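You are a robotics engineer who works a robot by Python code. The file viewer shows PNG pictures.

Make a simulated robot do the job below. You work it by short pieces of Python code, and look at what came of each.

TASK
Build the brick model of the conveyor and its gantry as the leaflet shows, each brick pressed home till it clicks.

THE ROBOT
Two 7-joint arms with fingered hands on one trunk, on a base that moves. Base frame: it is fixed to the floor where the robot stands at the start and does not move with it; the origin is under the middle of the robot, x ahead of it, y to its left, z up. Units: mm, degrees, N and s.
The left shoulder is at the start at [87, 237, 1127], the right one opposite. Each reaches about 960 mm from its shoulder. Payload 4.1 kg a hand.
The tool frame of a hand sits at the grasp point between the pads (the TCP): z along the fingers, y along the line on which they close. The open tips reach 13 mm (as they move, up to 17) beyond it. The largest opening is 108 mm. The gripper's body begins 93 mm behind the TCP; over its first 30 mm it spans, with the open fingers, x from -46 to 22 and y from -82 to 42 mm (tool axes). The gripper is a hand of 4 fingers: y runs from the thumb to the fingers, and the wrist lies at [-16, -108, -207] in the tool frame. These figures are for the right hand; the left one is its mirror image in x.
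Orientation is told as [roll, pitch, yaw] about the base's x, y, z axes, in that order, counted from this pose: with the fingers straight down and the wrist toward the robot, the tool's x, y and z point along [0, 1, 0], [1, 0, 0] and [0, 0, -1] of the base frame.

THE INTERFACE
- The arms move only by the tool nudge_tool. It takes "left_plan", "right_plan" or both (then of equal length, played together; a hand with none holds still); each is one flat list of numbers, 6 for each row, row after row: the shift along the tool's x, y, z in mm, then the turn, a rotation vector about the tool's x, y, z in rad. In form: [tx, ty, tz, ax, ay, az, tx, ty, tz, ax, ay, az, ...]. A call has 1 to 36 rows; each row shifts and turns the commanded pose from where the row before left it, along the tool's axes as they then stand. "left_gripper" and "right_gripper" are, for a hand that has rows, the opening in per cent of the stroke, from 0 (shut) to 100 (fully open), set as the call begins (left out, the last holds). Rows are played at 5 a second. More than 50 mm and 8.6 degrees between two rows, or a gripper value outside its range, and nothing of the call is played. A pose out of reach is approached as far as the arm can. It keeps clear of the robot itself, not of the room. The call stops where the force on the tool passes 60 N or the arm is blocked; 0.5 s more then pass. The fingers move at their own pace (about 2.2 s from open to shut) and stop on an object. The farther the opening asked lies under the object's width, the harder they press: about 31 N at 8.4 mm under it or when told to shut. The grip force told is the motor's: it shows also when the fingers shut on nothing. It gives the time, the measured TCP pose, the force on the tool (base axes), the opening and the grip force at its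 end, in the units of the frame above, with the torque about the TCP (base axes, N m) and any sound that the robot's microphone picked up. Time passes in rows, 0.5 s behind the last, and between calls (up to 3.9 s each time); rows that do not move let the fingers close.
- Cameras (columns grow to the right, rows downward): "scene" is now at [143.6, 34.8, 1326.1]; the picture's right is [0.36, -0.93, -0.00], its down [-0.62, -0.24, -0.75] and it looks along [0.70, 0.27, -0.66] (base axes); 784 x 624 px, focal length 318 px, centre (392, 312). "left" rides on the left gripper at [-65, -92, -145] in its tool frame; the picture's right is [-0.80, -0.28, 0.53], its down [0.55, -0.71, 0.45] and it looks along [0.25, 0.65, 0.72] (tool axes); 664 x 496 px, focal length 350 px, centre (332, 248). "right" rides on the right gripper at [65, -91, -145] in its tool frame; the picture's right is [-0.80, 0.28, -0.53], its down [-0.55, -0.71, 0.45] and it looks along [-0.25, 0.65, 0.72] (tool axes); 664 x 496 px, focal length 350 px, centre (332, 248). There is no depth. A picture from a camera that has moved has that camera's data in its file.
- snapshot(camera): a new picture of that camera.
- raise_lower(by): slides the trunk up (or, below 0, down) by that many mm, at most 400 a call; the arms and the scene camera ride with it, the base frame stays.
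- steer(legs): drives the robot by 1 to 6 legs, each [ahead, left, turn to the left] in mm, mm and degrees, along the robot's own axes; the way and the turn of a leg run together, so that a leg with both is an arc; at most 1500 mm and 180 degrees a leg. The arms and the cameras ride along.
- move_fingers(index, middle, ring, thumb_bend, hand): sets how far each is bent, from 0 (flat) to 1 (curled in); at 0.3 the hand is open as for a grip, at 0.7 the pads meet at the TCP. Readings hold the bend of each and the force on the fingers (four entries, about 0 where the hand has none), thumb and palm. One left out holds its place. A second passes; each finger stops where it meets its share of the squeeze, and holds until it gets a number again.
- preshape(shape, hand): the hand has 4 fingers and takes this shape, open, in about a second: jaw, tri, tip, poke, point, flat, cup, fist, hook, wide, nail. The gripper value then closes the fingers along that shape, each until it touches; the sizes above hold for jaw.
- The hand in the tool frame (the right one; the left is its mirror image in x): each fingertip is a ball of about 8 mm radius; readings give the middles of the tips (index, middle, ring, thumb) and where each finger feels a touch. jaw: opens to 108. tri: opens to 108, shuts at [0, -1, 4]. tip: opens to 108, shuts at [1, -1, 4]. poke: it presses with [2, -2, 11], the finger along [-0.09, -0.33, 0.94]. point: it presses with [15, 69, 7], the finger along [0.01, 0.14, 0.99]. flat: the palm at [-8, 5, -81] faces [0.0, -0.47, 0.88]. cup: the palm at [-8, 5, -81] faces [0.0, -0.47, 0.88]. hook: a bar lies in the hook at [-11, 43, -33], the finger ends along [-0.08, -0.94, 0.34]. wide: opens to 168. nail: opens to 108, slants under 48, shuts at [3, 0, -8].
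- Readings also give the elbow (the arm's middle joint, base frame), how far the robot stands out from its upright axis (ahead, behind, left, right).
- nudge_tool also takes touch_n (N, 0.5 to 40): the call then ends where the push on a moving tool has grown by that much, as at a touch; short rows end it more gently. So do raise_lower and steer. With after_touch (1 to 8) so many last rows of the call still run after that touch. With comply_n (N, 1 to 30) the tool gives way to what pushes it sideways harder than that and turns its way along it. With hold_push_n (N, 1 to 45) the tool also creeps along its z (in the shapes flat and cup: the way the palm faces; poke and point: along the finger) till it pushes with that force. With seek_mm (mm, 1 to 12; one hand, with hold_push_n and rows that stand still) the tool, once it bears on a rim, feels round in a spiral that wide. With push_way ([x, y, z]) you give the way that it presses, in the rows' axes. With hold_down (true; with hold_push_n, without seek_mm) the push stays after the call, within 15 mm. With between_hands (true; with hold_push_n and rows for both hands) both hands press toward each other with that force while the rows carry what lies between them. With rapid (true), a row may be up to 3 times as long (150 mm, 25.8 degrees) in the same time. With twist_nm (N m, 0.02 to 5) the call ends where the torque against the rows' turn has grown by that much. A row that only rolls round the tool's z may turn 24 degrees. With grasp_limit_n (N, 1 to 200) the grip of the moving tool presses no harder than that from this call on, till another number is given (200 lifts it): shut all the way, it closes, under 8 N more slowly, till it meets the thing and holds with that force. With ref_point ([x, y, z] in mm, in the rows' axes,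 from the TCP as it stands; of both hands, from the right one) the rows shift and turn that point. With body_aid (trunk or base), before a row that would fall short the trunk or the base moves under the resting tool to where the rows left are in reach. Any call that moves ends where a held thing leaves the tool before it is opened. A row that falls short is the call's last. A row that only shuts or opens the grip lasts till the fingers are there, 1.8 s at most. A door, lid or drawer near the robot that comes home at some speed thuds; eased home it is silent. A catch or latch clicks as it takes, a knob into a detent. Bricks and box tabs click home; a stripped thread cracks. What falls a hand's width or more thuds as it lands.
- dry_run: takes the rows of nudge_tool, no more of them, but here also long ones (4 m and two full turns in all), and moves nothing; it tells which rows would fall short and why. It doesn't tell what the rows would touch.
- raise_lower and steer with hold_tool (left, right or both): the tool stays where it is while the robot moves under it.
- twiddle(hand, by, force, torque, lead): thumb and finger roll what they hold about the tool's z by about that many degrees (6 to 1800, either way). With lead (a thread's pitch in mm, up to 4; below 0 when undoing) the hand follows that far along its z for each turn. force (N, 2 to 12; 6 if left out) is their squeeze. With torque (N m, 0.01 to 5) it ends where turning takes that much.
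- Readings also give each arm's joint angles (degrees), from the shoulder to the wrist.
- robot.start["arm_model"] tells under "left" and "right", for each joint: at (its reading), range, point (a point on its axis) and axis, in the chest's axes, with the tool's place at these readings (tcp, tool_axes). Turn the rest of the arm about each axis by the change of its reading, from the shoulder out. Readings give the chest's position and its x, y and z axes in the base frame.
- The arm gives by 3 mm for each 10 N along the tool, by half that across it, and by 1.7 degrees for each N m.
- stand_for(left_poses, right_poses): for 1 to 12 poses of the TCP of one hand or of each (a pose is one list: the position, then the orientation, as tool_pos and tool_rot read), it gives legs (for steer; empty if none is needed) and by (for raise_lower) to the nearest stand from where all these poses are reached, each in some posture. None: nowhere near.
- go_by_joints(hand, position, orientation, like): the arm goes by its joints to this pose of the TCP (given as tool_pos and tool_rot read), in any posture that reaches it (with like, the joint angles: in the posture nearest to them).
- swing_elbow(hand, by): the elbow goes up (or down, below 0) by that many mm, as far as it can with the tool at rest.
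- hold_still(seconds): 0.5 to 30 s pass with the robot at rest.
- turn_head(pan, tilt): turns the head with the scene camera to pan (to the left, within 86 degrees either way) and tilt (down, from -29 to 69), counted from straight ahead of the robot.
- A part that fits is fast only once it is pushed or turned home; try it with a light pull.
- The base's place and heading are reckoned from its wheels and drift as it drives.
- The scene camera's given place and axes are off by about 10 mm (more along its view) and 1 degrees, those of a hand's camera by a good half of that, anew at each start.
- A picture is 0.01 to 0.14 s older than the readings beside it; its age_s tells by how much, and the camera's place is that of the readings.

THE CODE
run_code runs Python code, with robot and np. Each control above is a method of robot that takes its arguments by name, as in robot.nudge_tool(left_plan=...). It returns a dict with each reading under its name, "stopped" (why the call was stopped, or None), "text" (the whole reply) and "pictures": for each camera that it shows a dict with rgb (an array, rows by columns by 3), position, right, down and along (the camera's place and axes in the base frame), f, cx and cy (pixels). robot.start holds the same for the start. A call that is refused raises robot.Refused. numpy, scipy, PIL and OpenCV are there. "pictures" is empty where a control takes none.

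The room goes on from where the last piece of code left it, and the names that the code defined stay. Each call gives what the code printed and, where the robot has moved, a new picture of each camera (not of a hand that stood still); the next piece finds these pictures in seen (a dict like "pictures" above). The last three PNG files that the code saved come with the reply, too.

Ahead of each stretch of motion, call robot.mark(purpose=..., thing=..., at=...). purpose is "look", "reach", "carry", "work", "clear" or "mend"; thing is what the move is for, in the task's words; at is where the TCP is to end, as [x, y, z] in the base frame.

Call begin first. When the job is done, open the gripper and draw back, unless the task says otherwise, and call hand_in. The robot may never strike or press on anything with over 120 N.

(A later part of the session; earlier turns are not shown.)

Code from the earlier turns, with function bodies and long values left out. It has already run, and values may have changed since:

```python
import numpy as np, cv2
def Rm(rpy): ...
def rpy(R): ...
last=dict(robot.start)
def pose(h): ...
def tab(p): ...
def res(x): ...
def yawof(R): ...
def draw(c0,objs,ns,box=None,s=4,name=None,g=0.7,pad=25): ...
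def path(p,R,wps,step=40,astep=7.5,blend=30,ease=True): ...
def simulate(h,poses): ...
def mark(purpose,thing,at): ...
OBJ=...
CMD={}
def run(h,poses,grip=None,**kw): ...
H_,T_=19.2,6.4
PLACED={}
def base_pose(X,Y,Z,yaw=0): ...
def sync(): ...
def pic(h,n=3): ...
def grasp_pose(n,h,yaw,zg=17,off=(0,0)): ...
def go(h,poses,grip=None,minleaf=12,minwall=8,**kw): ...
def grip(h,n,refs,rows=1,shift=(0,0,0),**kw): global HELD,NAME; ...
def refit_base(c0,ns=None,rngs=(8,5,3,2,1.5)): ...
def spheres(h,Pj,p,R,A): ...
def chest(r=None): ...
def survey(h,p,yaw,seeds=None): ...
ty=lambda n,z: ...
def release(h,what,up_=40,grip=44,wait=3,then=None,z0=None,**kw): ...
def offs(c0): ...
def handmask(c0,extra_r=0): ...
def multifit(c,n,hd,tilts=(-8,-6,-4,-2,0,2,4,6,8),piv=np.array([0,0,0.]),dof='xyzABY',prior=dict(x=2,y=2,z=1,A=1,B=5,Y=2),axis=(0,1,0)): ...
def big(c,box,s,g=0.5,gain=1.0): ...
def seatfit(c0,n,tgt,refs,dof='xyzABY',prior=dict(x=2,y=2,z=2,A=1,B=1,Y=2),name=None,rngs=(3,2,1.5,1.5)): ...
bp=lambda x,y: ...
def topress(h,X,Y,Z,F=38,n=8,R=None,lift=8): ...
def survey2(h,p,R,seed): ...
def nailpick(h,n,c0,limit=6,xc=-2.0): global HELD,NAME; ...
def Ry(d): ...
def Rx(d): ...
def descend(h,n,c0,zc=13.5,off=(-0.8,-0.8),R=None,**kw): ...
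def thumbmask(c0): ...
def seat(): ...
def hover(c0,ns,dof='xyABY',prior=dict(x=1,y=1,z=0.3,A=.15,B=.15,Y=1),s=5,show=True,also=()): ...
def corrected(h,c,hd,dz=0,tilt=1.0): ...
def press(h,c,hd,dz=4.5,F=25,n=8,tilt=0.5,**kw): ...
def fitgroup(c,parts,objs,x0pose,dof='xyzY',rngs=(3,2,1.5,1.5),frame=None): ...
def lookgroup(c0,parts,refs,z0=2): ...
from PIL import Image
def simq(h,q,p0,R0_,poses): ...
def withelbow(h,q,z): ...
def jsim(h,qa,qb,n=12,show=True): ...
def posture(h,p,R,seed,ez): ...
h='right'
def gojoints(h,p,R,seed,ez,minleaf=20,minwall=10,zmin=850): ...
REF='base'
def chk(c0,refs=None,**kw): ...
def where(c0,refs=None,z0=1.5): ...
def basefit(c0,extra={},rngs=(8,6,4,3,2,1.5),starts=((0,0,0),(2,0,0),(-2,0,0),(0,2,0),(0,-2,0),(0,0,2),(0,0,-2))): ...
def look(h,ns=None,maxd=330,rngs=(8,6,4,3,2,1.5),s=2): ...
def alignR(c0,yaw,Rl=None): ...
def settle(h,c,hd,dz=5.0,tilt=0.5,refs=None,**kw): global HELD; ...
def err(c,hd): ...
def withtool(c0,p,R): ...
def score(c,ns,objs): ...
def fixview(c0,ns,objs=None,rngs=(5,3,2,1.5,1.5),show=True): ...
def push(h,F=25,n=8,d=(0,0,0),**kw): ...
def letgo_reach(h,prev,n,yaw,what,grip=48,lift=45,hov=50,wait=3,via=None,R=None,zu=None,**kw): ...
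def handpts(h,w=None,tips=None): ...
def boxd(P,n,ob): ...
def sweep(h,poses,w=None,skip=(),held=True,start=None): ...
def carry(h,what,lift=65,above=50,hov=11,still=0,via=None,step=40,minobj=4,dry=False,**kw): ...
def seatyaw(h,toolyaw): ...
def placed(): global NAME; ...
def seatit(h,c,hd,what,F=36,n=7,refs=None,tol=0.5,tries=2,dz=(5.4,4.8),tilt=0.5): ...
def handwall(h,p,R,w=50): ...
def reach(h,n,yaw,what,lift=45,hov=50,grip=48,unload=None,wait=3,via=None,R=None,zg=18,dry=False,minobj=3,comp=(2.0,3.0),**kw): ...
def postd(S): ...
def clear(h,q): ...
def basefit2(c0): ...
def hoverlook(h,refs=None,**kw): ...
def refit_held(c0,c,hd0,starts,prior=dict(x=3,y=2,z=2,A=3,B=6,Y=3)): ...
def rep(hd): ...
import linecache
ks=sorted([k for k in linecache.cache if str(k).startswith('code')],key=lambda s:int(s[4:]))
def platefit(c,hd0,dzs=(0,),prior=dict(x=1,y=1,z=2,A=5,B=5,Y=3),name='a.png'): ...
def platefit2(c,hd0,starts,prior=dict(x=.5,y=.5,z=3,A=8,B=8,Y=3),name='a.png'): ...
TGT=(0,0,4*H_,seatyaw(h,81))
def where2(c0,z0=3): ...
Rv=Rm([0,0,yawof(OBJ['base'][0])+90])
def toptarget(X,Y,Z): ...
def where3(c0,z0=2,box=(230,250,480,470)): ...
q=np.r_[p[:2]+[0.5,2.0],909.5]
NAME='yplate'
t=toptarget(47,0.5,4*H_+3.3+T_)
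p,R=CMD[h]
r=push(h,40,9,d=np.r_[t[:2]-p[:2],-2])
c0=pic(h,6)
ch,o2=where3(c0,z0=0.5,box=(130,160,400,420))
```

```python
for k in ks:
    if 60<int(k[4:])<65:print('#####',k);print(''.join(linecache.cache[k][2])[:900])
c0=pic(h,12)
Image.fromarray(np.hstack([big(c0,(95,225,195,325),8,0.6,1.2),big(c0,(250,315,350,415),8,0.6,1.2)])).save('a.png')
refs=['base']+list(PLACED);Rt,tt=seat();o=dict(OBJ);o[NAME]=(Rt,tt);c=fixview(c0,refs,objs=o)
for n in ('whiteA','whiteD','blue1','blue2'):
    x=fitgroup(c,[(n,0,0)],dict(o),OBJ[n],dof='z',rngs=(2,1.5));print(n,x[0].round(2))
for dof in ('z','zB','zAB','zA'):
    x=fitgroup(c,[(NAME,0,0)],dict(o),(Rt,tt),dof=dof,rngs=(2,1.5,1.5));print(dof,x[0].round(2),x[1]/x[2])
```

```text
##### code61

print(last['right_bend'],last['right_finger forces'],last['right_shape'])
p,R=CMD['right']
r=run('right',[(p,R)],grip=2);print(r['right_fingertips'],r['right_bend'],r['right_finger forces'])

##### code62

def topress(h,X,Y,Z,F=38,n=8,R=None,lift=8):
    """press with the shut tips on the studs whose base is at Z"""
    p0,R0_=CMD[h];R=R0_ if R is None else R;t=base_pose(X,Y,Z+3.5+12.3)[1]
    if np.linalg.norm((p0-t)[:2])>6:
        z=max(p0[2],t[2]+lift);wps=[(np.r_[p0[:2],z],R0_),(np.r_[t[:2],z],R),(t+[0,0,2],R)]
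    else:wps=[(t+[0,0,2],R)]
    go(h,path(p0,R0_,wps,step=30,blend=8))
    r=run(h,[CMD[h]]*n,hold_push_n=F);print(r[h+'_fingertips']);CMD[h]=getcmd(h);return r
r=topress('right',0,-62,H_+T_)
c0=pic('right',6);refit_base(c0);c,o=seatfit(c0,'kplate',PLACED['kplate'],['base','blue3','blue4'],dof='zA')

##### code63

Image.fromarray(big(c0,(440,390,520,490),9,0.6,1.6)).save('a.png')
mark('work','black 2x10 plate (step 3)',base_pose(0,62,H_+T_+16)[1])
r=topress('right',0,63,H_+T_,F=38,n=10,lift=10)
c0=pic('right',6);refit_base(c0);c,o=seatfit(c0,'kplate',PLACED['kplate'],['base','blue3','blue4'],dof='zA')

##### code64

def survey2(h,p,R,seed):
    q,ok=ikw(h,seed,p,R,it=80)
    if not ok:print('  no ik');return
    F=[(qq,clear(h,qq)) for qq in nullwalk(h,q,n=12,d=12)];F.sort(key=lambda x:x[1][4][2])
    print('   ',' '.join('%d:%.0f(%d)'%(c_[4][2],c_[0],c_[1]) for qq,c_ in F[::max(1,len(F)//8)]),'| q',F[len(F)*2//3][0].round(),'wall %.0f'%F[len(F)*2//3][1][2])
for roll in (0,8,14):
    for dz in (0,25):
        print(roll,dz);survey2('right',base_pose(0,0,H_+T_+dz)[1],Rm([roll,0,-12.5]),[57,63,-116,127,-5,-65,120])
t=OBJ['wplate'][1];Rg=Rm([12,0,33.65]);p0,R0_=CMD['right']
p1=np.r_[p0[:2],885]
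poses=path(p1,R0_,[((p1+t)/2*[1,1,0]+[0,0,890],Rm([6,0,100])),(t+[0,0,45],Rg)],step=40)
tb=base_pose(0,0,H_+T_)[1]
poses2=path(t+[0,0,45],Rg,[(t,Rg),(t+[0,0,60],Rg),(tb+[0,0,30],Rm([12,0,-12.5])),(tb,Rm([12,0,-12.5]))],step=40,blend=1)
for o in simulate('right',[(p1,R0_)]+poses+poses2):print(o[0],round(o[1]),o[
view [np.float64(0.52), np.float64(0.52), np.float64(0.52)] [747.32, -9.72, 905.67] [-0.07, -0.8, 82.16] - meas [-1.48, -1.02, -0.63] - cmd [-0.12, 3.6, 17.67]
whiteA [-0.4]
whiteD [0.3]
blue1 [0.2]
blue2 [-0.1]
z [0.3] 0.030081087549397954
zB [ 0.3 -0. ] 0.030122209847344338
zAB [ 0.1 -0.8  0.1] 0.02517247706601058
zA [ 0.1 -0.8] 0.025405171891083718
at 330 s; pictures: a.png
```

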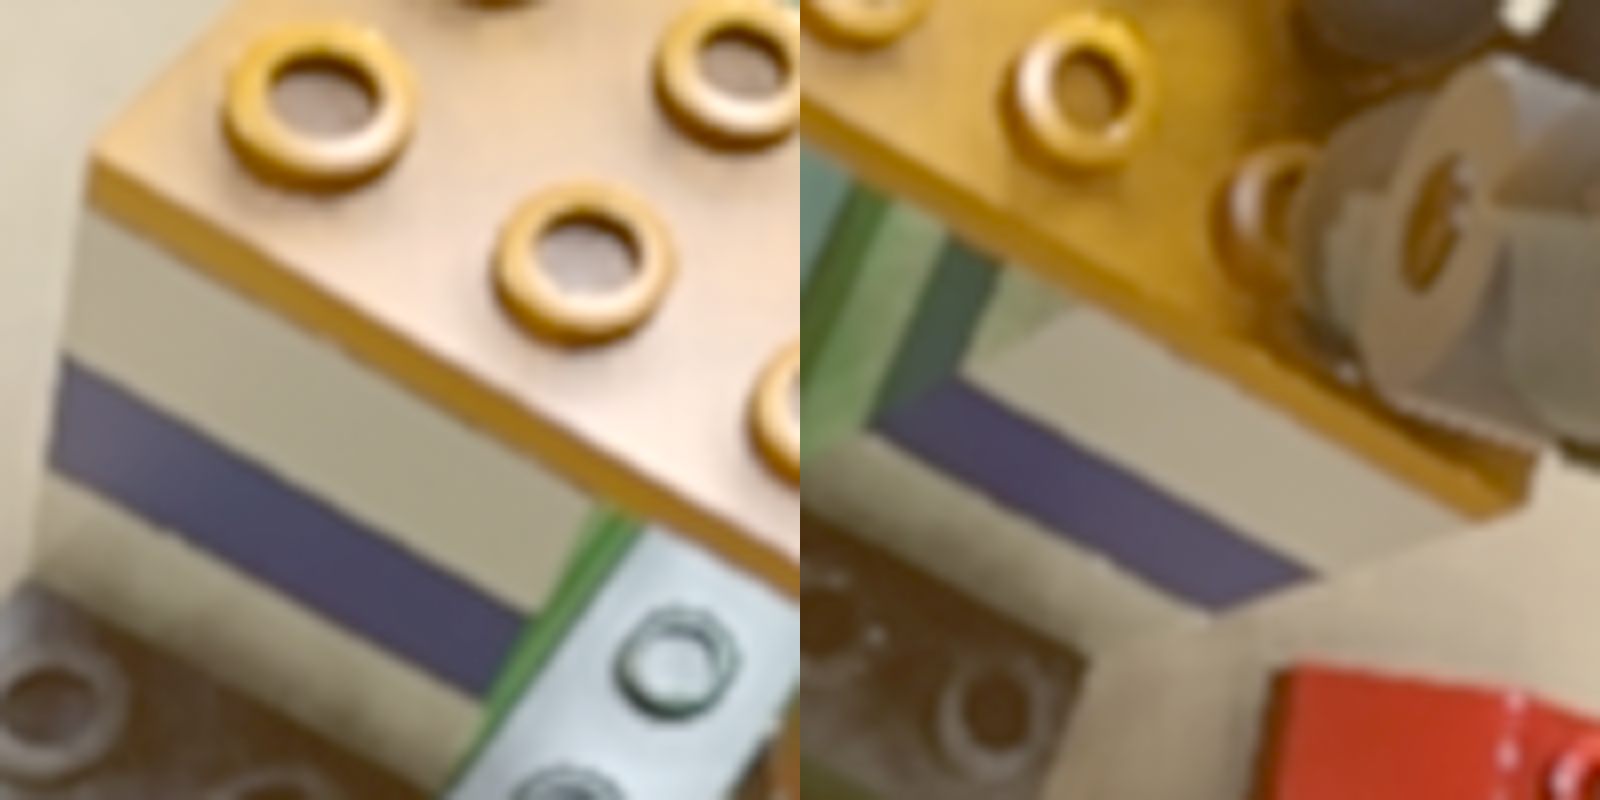

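```python
import inspect
from PIL import Image
c0=pic('right',6);cs=pic('scene',4)
Image.fromarray(c0['rgb'].astype(np.uint8)).resize((1328,992),Image.LANCZOS).save('a.png')
Image.fromarray(cs['rgb'].astype(np.uint8)).resize((1568,1248),Image.LANCZOS).save('b.png')
print(PLACED.keys(),TGT,NAME,REF,OBJ.keys())
print(OBJ[REF]);print(Rv,rpy(Rv))
```

```text
dict_keys(['blue3', 'blue4', 'kplate', 'wplate', 'orange', 'greyB', 'greyA', 'whiteC', 'whiteB', 'blue1', 'blue2', 'whiteA', 'whiteD']) (0, 0, 76.8, 90) yplate base dict_keys(['base', 'black', 'green', 'grey22', 'red', 'slope', 'yellow', 'blue3', 'blue4', 'kplate', 'orange', 'wplate', 'greyB', 'greyA', 'whiteC', 'whiteB', 'blue1', 'blue2', 'whiteA', 'whiteD'])
(array([[ 1. ,  0.1,  0. ],
       [-0.1,  1. ,  0. ],
       [ 0. ,  0. ,  1. ]]), array([701.9,  -5.1, 801.8]))
[[-1.   0.1  0. ]
 [ 0.1  1.   0. ]
 [ 0.   0.  -1. ]] [ 0.   0.  81.8]
at 330 s; pictures: a.png, b.png
```

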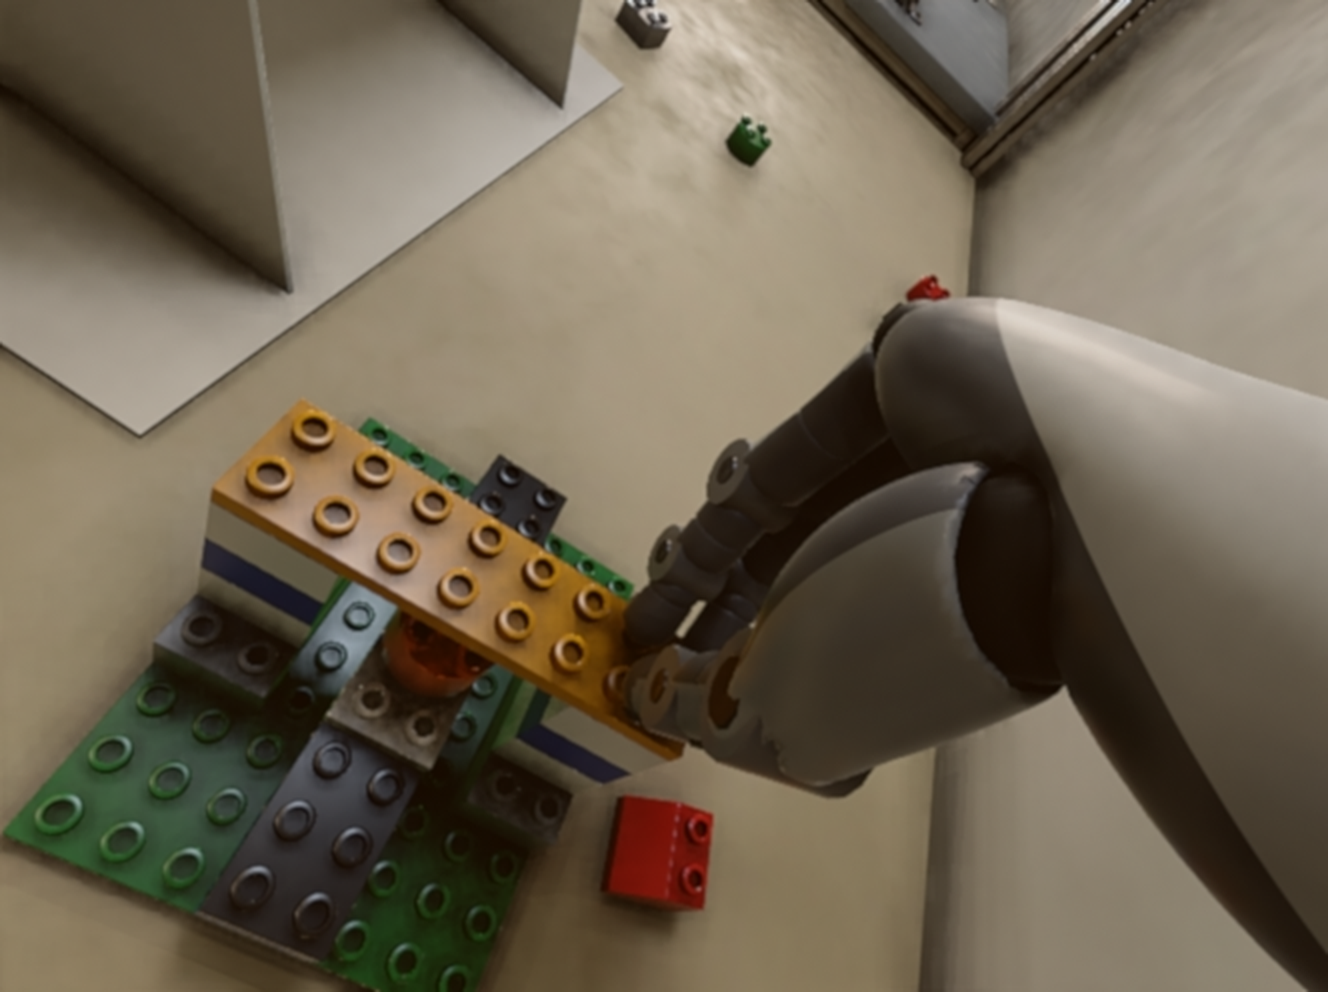

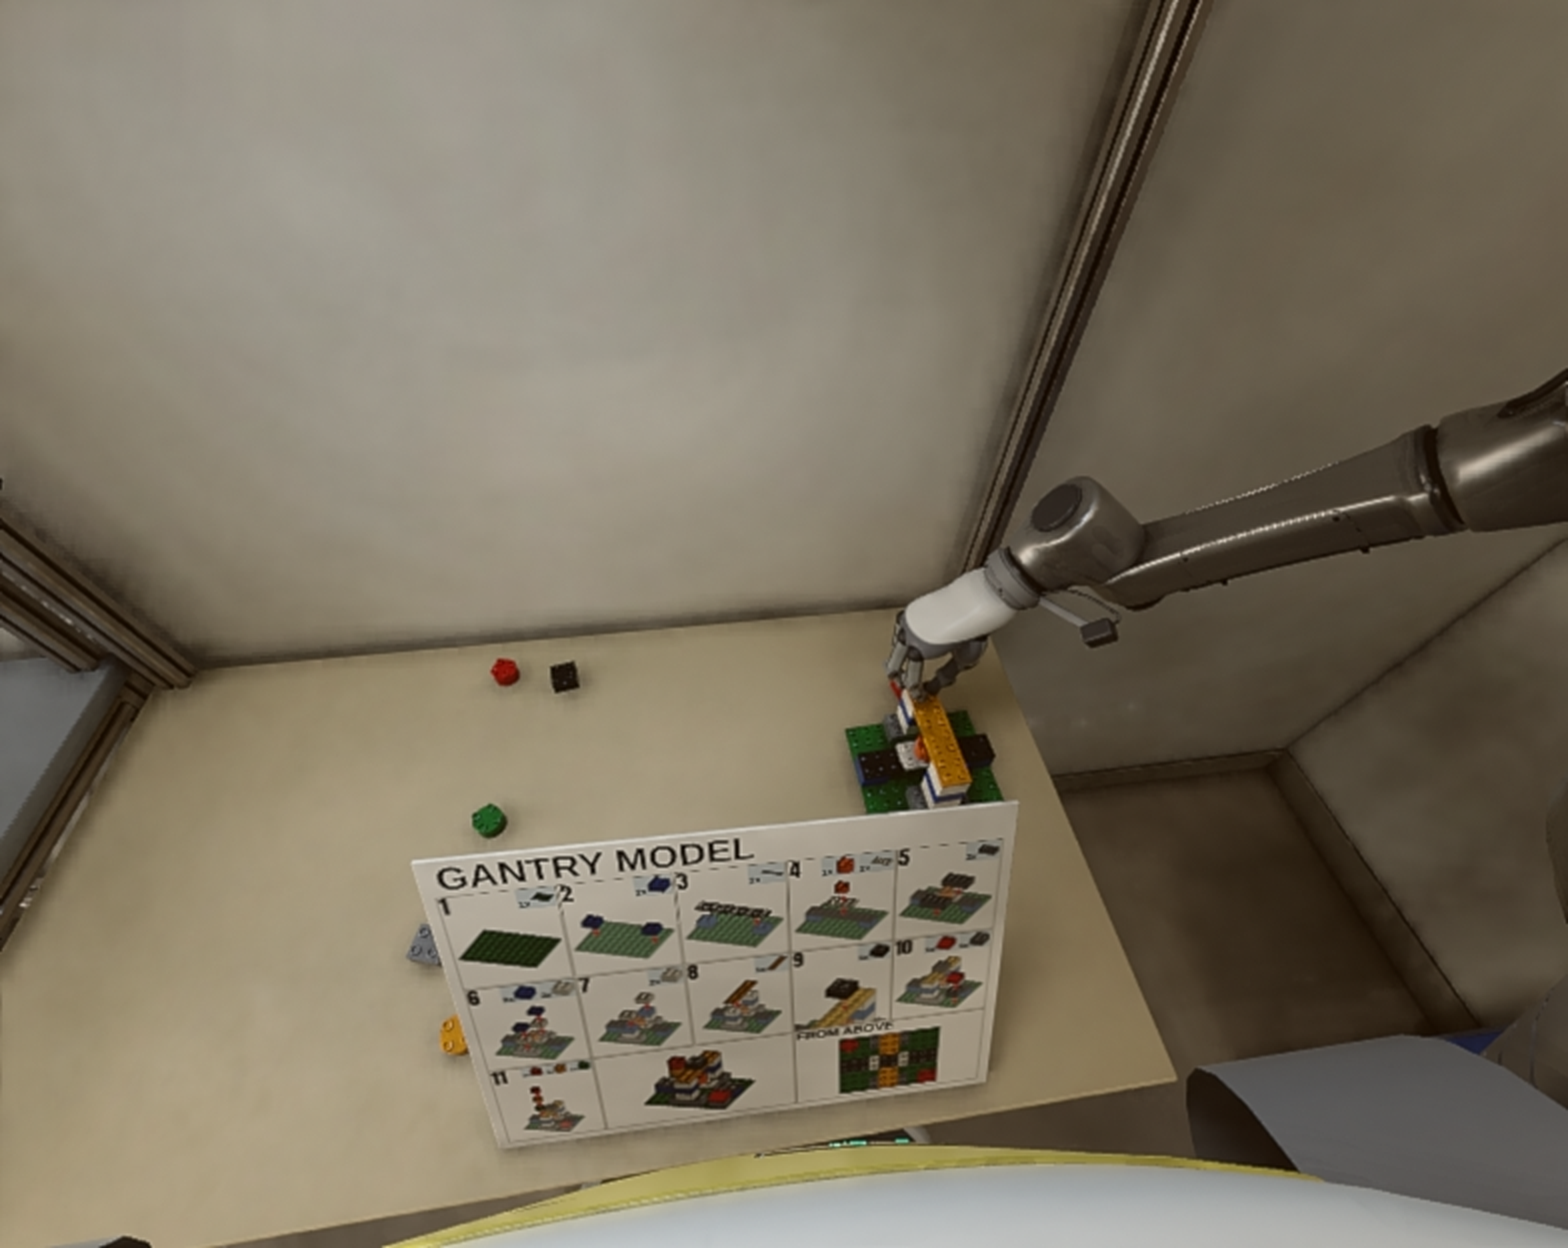

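```python
c0=pic('right',12)
Image.fromarray(big(c0,(85,190,215,320),9,0.6,1.1)).save('a.png')
Image.fromarray(big(c0,(230,300,370,420),9,0.6,1.1)).save('b.png')
cs=pic('scene',12)
Image.fromarray(big(cs,(430,325,510,415),12,0.7,1.1)).save('c.png')
p,R=pose('right');Rb,tb=OBJ['base']
for t in [[6.2,6.6,12.0],[-13.8,5.8,12.2],[3.9,-13.7,13.0]]:print((Rb.T@(p+R@np.array(t)-tb)).round(1))
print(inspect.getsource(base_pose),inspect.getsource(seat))
```

```text
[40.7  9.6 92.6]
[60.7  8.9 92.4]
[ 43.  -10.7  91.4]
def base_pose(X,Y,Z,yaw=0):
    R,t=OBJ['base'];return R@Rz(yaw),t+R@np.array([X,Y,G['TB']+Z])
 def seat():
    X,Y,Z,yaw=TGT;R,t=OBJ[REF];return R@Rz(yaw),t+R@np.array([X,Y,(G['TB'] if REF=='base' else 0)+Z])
at 330 s; pictures: a.png, b.png, c.png
```

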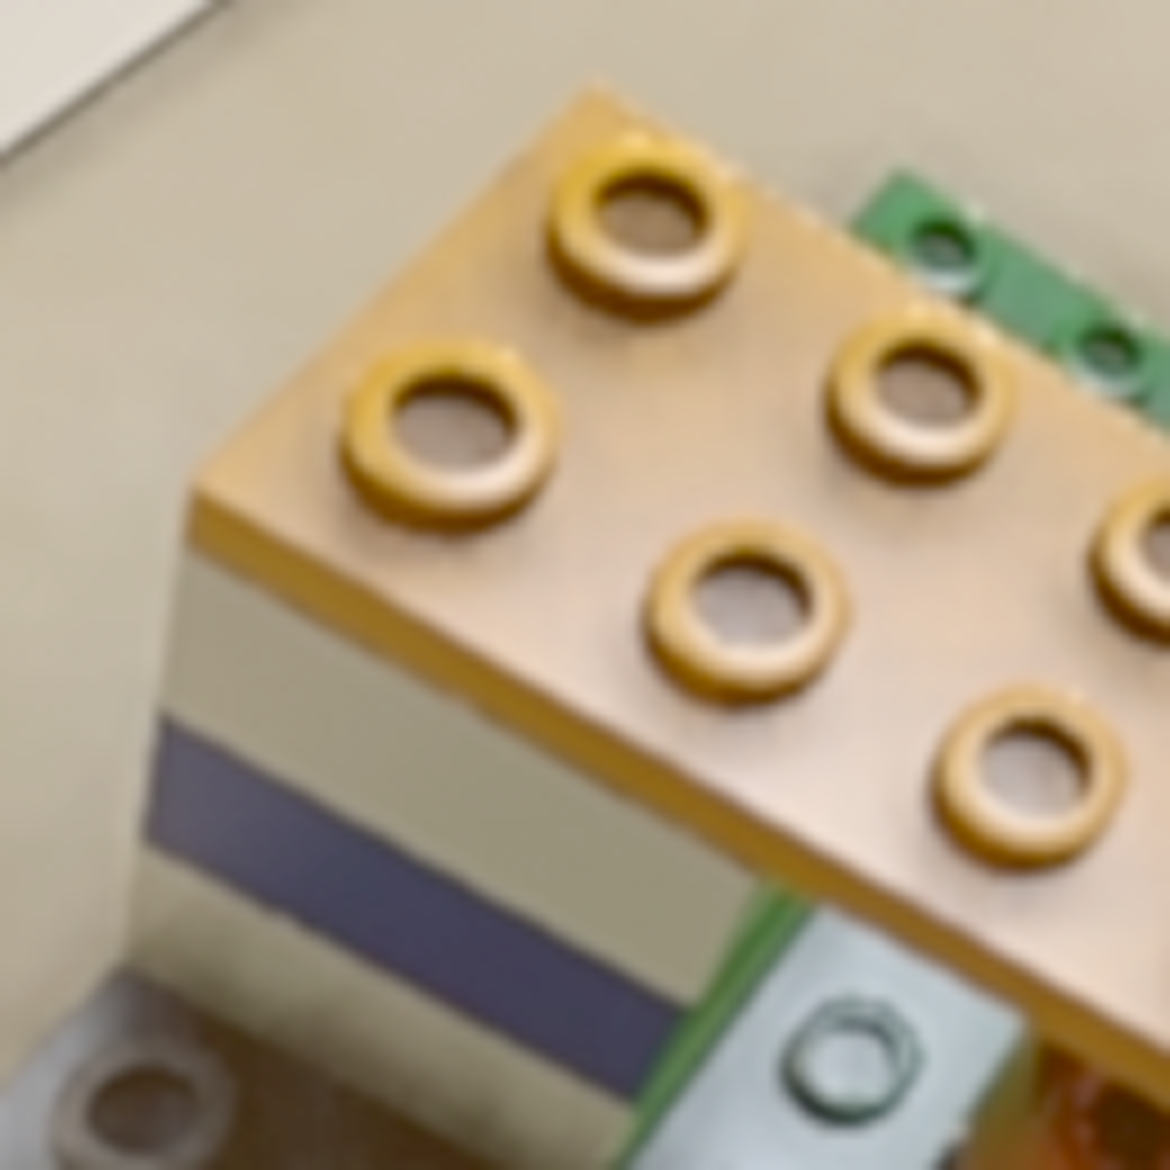

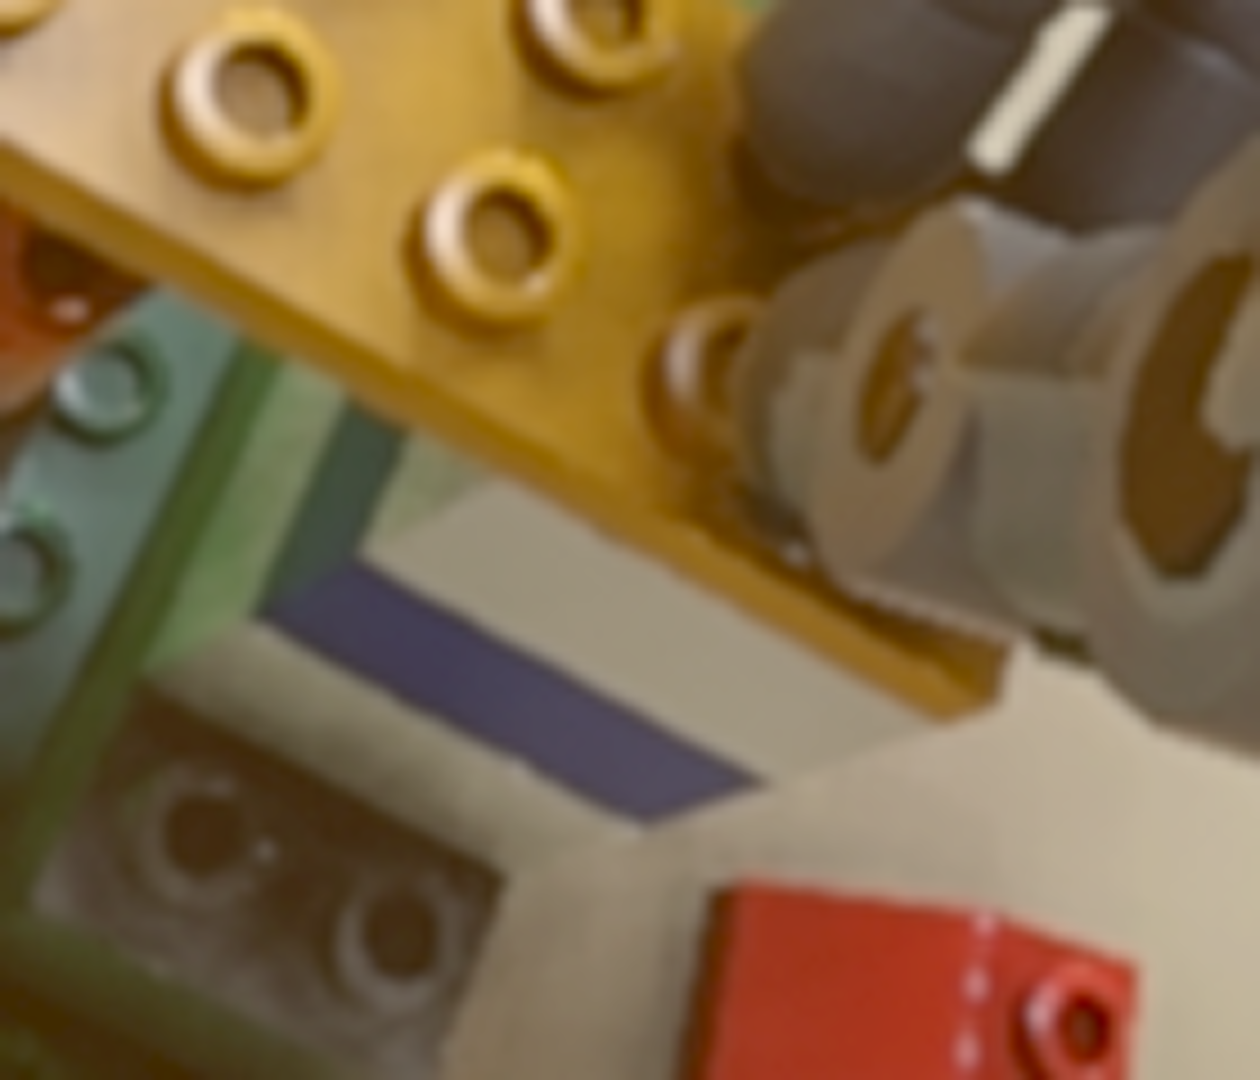

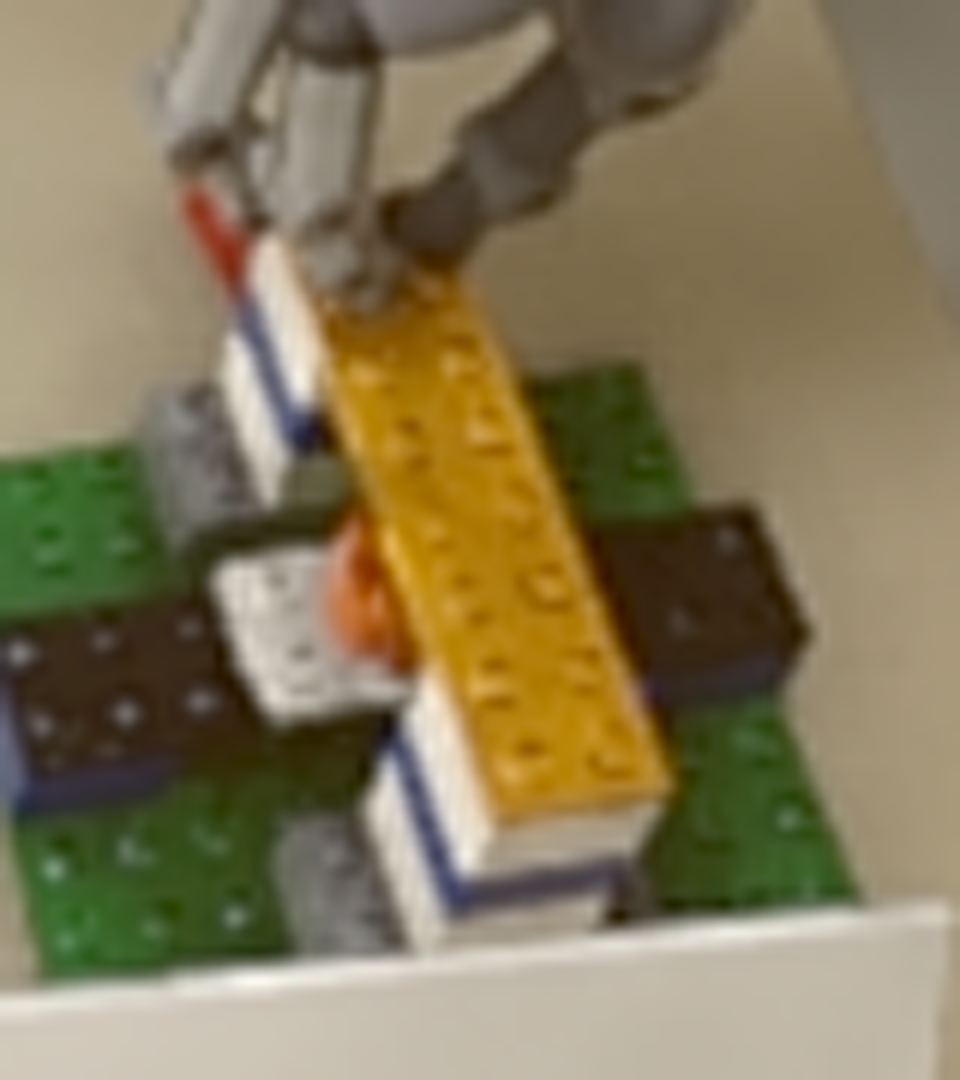

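```python
h='right';p,R=CMD[h];t=toptarget(-31,-17,4*H_+T_);print(t,p)
q=np.r_[p[:2]+[0.5,2.0],909.5]
mark('work','yellow 2x8 plate',t)
go(h,[(q,R)]+path(q,R,[(np.r_[q[:2],921],R),(np.r_[t[:2],921],Rv),(t+[0,0,5],Rv)],step=36,blend=8))
pm=pose(h)[0];print('off',(pm-t).round(1))
d=t-pm;d[2]=0
r=push(h,44,9,d=d*0.7)
print(r['right_finger forces'],r['right_touch'])
p,R=pose('right');Rb,tb=OBJ['base']
for x in r['right_fingertips']:print((Rb.T@(p+R@np.array(x)-tb)).round(1))
```

```text
[668.6 -19.3 907.2] [747.4 -13.3 888. ]
rows 5 ik True leaf 114 (row 4, part 18) wall 99 end elbow [ 486. -286. 1352.] q [  76.   75. -124.  110.  -29.   22.   73.] | short: None
t 332.1 stop: None | right pos [668.7, -18.8, 913.0] rot [0.3, -0.2, 81.6] F [-0.6, 0.3, 0.5] T [0.0, 0.0, -0.02] w 2.2 gf 0.0
   extra: {'heard': 'click'}
   real clear [113.  18. 175.] elbow [486.5, -290.1, 1354.0] q [76.5, 76.2, -124.2, 111.6, -30.3, 21.8, 74.4]
off [0.1 0.5 5.8]
t 334.4 stop: None | right pos [667.9, -15.9, 905.0] rot [0.0, -0.6, 82.0] F [-6.4, 1.6, 44.1] T [0.23, 0.04, 0.09] w 3.6 gf 0.1
   extra: {'left_mean force': [-0.17, 0.08, 0.09], 'right_mean force': [-4.11, 3.74, 34.83], 'right_touch': [[5.1, 6.6, 10.8], [-12.1, 4.9, 10.6], None, None]}
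HEARD None cmd moved [  0.4  -0.7 -25.2]
[30.2, 14.3, 0.0, 0.1, 0.0, 0.0] [[5.1, 6.6, 10.8], [-12.1, 4.9, 10.6], None, None]
[-41.2 -10.4 100.9]
[-23.6  -7.9 100.8]
[ -5.1 -23.3 163. ]
[-34.  -25.4 100.2]
at 334 s; pictures: scene, right
```

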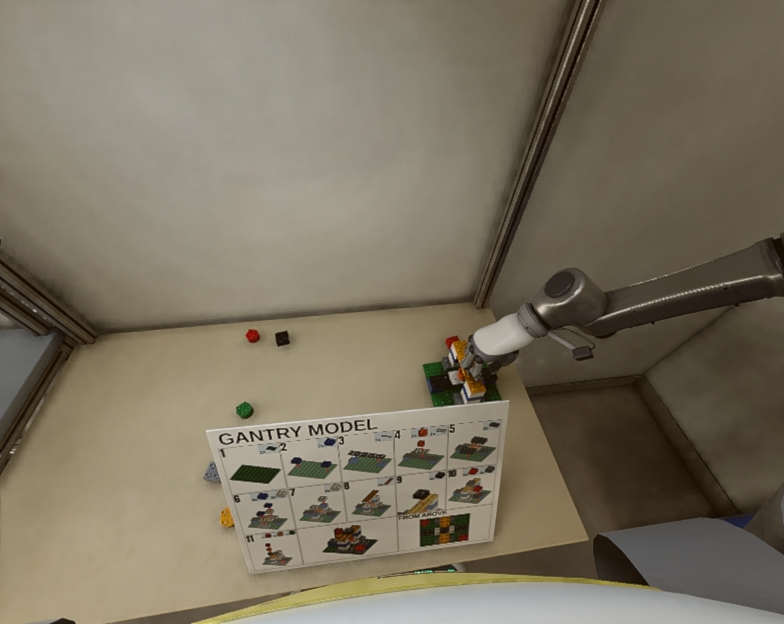

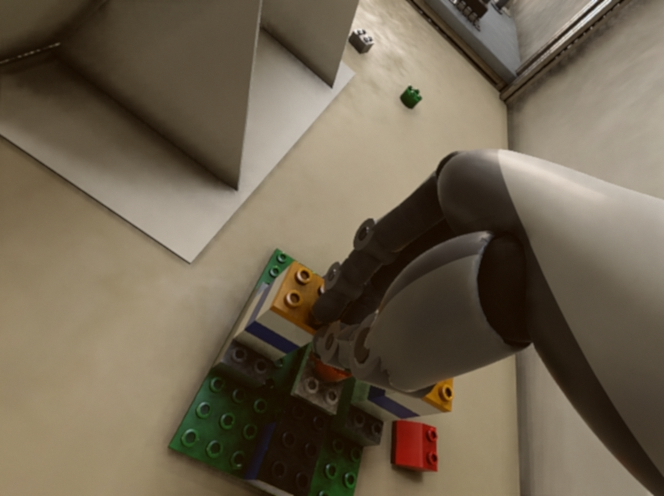

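```python
placed();h='right'
def snap(cam):
    r=robot.snapshot(camera=cam)
    if r.get('heard'):print('HEARD in snapshot',r['heard'])
    return r['pictures'][cam]
c0=pic(h,4);refit_base(c0)
print(OBJ['black'][1],yawof(OBJ['black'][0]),tab(OBJ['black'][1]))
for yaw,R in [(89,Rm([0,0,89])@Ry(-12)),(89,Rm([0,0,89])@Ry(-6)),(89,None),(-1,None)]:
    print(yaw,R is None)
    try:reach(h,'black',yaw,'black 2x2 brick',lift=30,hov=50,grip=45,R=R,via=[(np.array([800,200,945.]),Rm([0,0,(82+yaw)/2]))],comp=(0.5,2.5),dry=True,wait=1)
    except Exception as e:print(e)
```

```text
base moved [0.5, -1.25, 0.0] turn 0.14 now [702.4  -6.3 801.8] -7.80
[952.1 386.  801.8] -0.9501407425905356 [502.7 583.7 801.8]
89 False
   sweep: 5 yplate | 22 yplate | 31 yplate | 32 yplate | 50 yplate | 78 yplate | 108 kplate | 131 kplate | 160 blue3 | 136 black | 102 black | 72 black | 52 black | 37 black | 34 black
rows 16 ik True leaf 85 (row 4, part 19) wall 42 end elbow [ 710.   73. 1237.] q [  82.    6. -119.   49.  -14.   25.   86.] | short: None
89 False
   sweep: 5 yplate | 22 yplate | 31 yplate | 32 yplate | 50 yplate | 78 yplate | 108 kplate | 131 kplate | 160 blue3 | 136 black | 102 black | 72 black | 51 black | 38 black | 35 black
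rows 16 ik True leaf 85 (row 4, part 19) wall 24 end elbow [ 707.   91. 1228.] q [  81.    3. -121.   41.  -10.   35.   87.] | short: None
89 True
   sweep: 5 yplate | 22 yplate | 31 yplate | 32 yplate | 50 yplate | 78 yplate | 108 kplate | 131 kplate | 160 blue3 | 136 black | 102 black | 71 black | 50 black | 38 black | 35 black
rows 16 ik True leaf 85 (row 4, part 19) wall 5 end elbow [ 698.  118. 1207.] q [  80.   -2. -124.   28.   -6.   47.   88.] | short: None
-1 True
   sweep: 5 yplate | 22 yplate | 31 yplate | 32 yplate | 50 yplate | 80 yplate | 106 kplate | 128 kplate | 157 blue3 | 134 black | 100 black | 71 black | 51 black | 38 black | 35 black
rows 16 ik True leaf 51 (row 4, part 19) wall 36 end elbow [ 711.  154. 1305.] q [  96.   -3. -129.   74.   52.  -41.  123.] | short: None
at 334 s; pictures: scene
```

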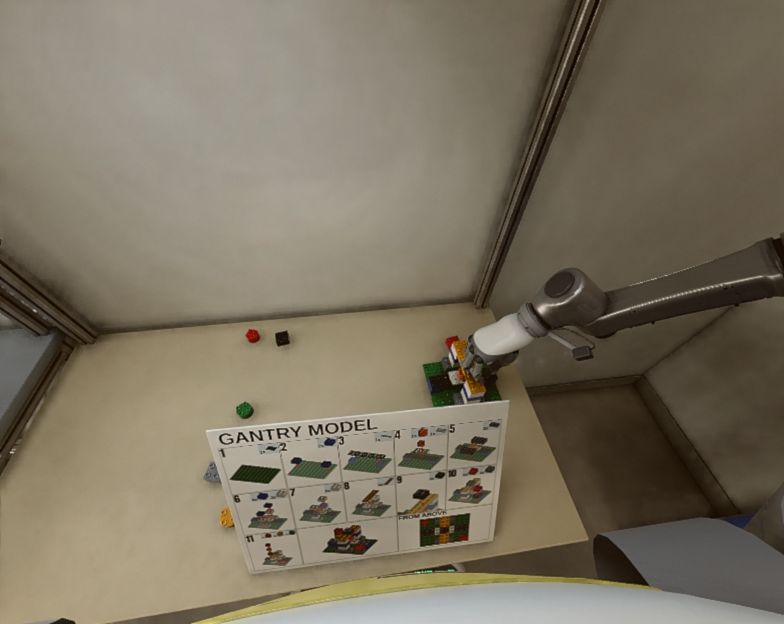

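```python
Rl=Rm([0,0,89])@Ry(-12)
p,_=grasp_pose('black',h,89,zg=18)
o=simulate(h,path(*CMD[h],[(np.array([800,200,945.]),Rm([0,0,85])),(p+[0,0,50],Rl),(p,Rl)]));print(o[-1])
reach(h,'black',89,'black 2x2 brick',lift=30,hov=45,grip=45,R=Rl,via=[(np.array([800,200,945.]),Rm([0,0,85])@Ry(-5))],comp=(0.5,2.5),wait=1)
c0=look(h)
```

```text
(True, np.float64(95.63899185243642), 4, np.float64(48.222786826194124), array([951.1, 386.6, 819.8]), array([ 694.9,   92. , 1189.7]), array([  75.7,    1.7, -119.7,   39.4,  -11.7,   27. ,   80.2]))
   sweep: 5 yplate | 22 yplate | 31 yplate | 33 yplate | 50 yplate | 79 yplate | 108 kplate | 131 kplate | 161 blue3 | 135 black | 100 black | 69 black | 48 black | 32 black | 30 black
rows 16 ik True leaf 80 (row 4, part 19) wall 43 end elbow [ 709.   75. 1233.] q [  81.    6. -119.   48.  -14.   25.   86.] | short: None
t 338.8 stop: None | right pos [951.2, 386.7, 867.0] rot [-12.0, 0.0, 89.0] F [0.2, 0.2, -0.3] T [0.0, -0.02, -0.02] w 46.1 gf 0.1
   real clear [145.   4.  45.] elbow [717.3, 65.2, 1244.0] q [83.4, 7.3, -119.6, 52.8, -13.3, 22.2, 85.9]
black moved {'x': -0.22, 'y': -0.44, 'Y': 0.38} at [951.9, 385.53, 801.77] yaw -0.6 inl 0.76 n 196
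green moved {'x': -0.57, 'y': 0.64, 'Y': -0.02} at [780.7, 485.47, 801.77] yaw 21.0 inl 0.68 n 159
red moved {'x': 1.77, 'y': 1.75, 'Y': 0.01} at [981.84, 457.86, 801.77] yaw -29.7 inl 0.90 n 40
at 339 s; pictures: scene, right, b.png
```

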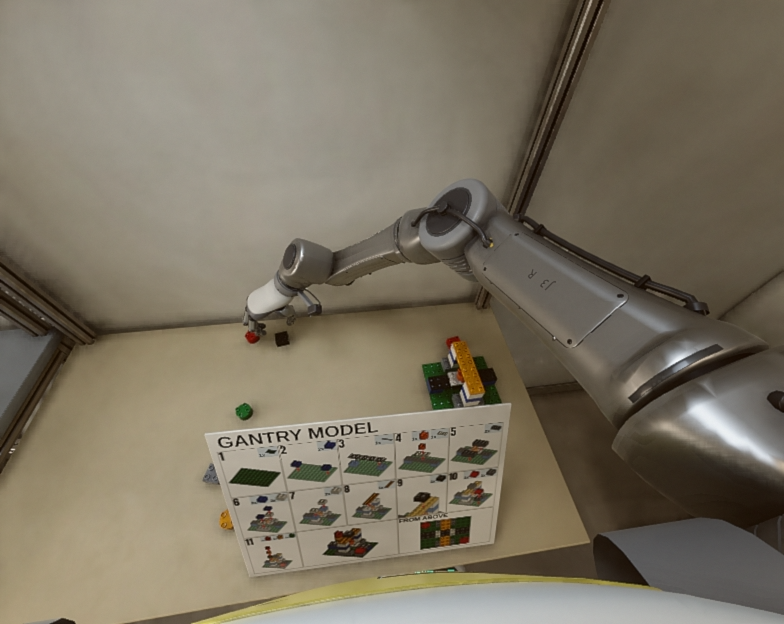

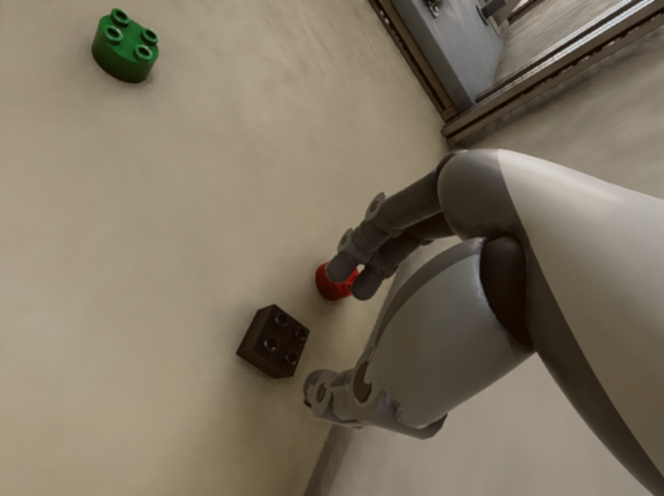

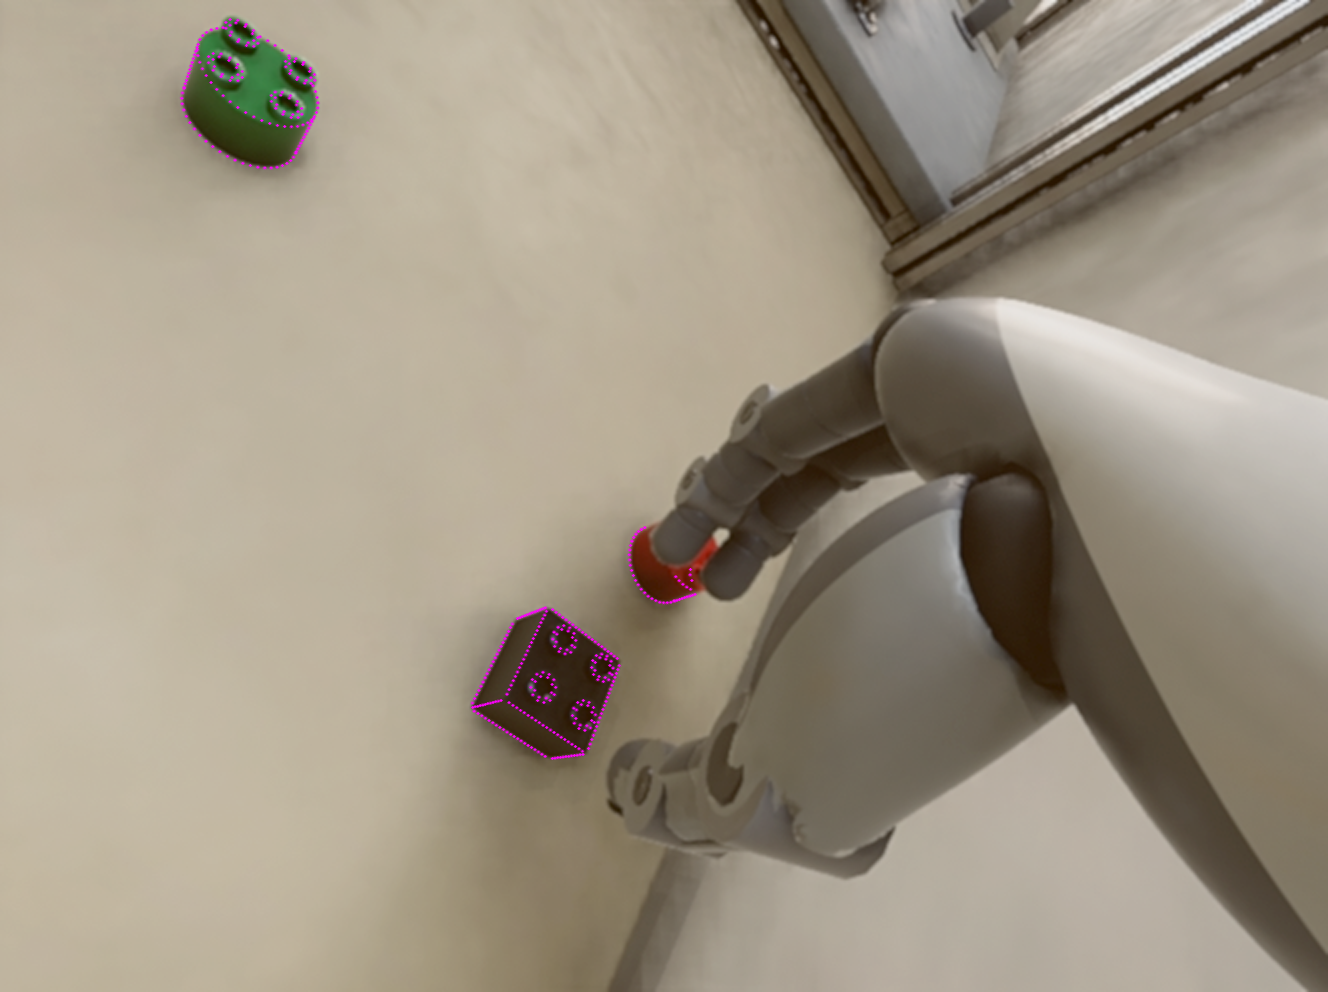

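```python
Rl=Rm([0,0,89.4])@Ry(-12)
descend(h,'black',c0,zc=13.5,off=(-0.8,-0.8),R=alignR(c0,89.4,Rl))
c=grip(h,'black',None,rows=3)
print(last['right_finger forces'],last['right_fingertips'])
```

```text
rows 5 ik True leaf 98 (row 4, part 4) wall 44 end elbow [ 702.   89. 1190.] q [  76.    2. -120.   42.  -12.   26.   80.] | short: None
t 340.2 stop: None | right pos [950.8, 388.7, 816.4] rot [-11.7, 0.1, 89.6] F [-0.4, 0.2, 0.6] T [-0.01, -0.04, -0.01] w 46.1 gf 0.1
   real clear [101.   4.  50.] elbow [700.9, 85.1, 1195.1] q [76.5, 2.7, -119.7, 42.6, -12.2, 25.3, 80.4]
t 341.9 stop: None | right pos [951.1, 388.3, 816.7] rot [-11.7, 0.2, 89.5] F [-0.9, 1.1, 0.1] T [0.01, 0.02, 0.01] w 23.1 gf 31.6
   extra: {'left_mean force': [0.02, 0.06, -0.03], 'right_mean force': [-0.04, 0.07, -0.14], 'right_touch': [[9.2, 14.6, 4.3], [-7.1, 16.1, 4.6], None, [-1.9, -15.2, 3.1]]}
black moved {'x': -0.51, 'y': 2.48, 'Y': 0.08} at [951.39, 388.01, 801.77] yaw -0.5 inl 0.57 n 72
held at [2.75, 0.08, 14.12] turn z,y,x [179.99, 11.74, 0.02]
[14.1, 16.3, 0.0, 0.0, 30.4, 0.1] [[10.3, 19.4, 3.9], [-7.7, 19.6, 3.6], [-27.6, -7.4, -64.7], [-1.0, -20.6, 2.9]]
at 342 s; pictures: scene, right, b.png
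```

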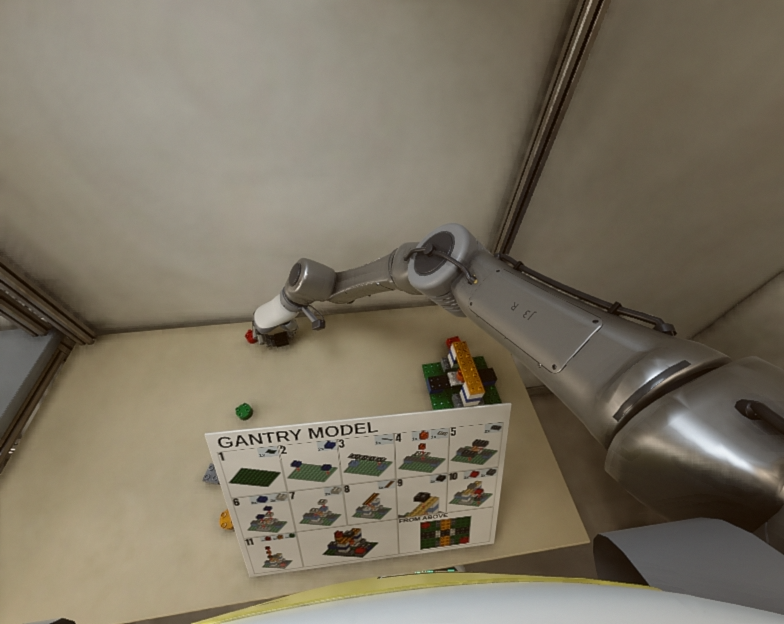

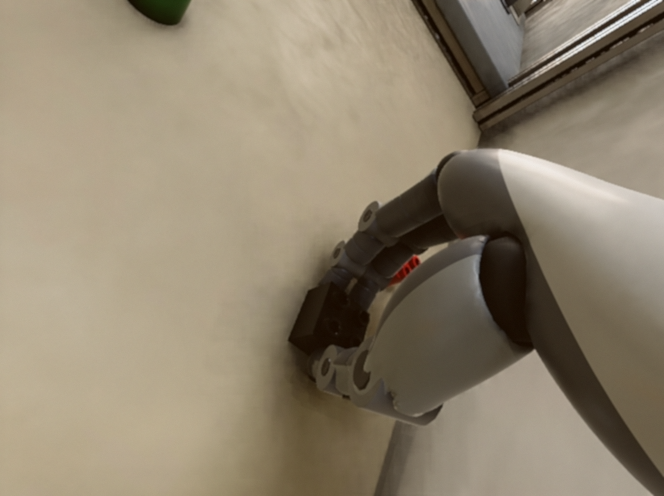

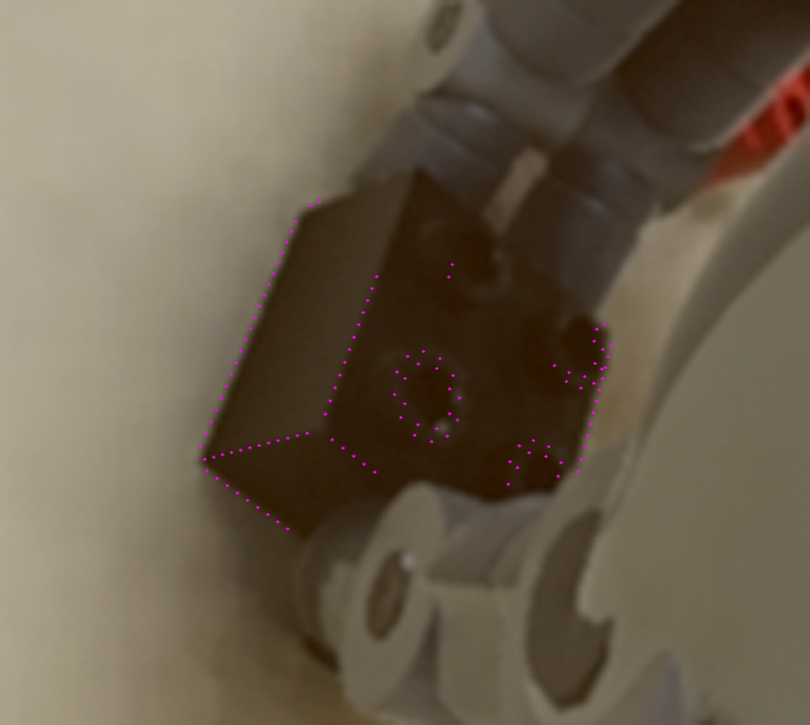

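```python
REF='base';TGT=(0,0,4*H_+T_,seatyaw(h,82));print(TGT)
carry(h,'black 2x2 brick',lift=55,above=38,hov=11)
c,hd=hoverlook(h)
```

```text
(0, 0, 83.2, 0)
target [702.2  -6.4 905.7] [-11.7  -0.   82.2]
   sweep: 26 red | 37 red | 63 red | 98 red | 136 red | 174 red | 171 blue3 | 136 base | 107 kplate | 84 kplate | 58 yplate | 35 yplate | 28 yplate | 26 yplate | 7 yplate
rows 15 ik True leaf 80 (row 10, part 19) wall 46 end elbow [ 482. -289. 1341.] q [  72.   76. -118.  113.  -34.   12.   71.] | short: None
t 346.2 stop: None | right pos [702.2, -5.9, 913.0] rot [-11.8, 0.1, 82.3] F [-0.1, 0.4, 0.6] T [0.01, 0.01, -0.01] w 22.4 gf 31.2
   extra: {'right_touch': [[10.4, 16.2, 3.6], [-7.8, 16.5, 4.8], None, [-1.4, -15.3, 2.9]]}
   real clear [112.  19. 191.] elbow [480.6, -292.3, 1337.7] q [71.5, 76.3, -117.3, 113.5, -37.7, 12.1, 74.0]
basefit inl 0.73 [0.09, 4.09, -0.66]
base moved [0.76, 0.38, 0.0] turn 0.04 now [703.3  -1.9 801.8] -8.42
view [np.float64(0.53), np.float64(0.53), np.float64(0.53), np.float64(0.53), np.float64(0.53)] [701.57, -6.18, 913.41] [-11.93, -0.04, 82.27] - meas [-0.63, -0.28, 0.41] - cmd [-0.66, 0.21, -3.24]
black moved {'x': -0.3, 'y': 0.19, 'z': 0.35, 'A': 0.01, 'B': 0.01, 'Y': 0.37} at [702.19, -5.96, 898.75] yaw -8.1 inl 0.53 n 117
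held at [2.45, 0.29, 14.47] turn z,y,x [-179.64, 11.75, -0.05]
piece - seat (model axes): [-0.46, -4.22, 7.47] turn [0.09, -0.18, 0.34]
   z free: [-0.18, -3.9, 6.96]
at 346 s; pictures: scene, right, a.png
```

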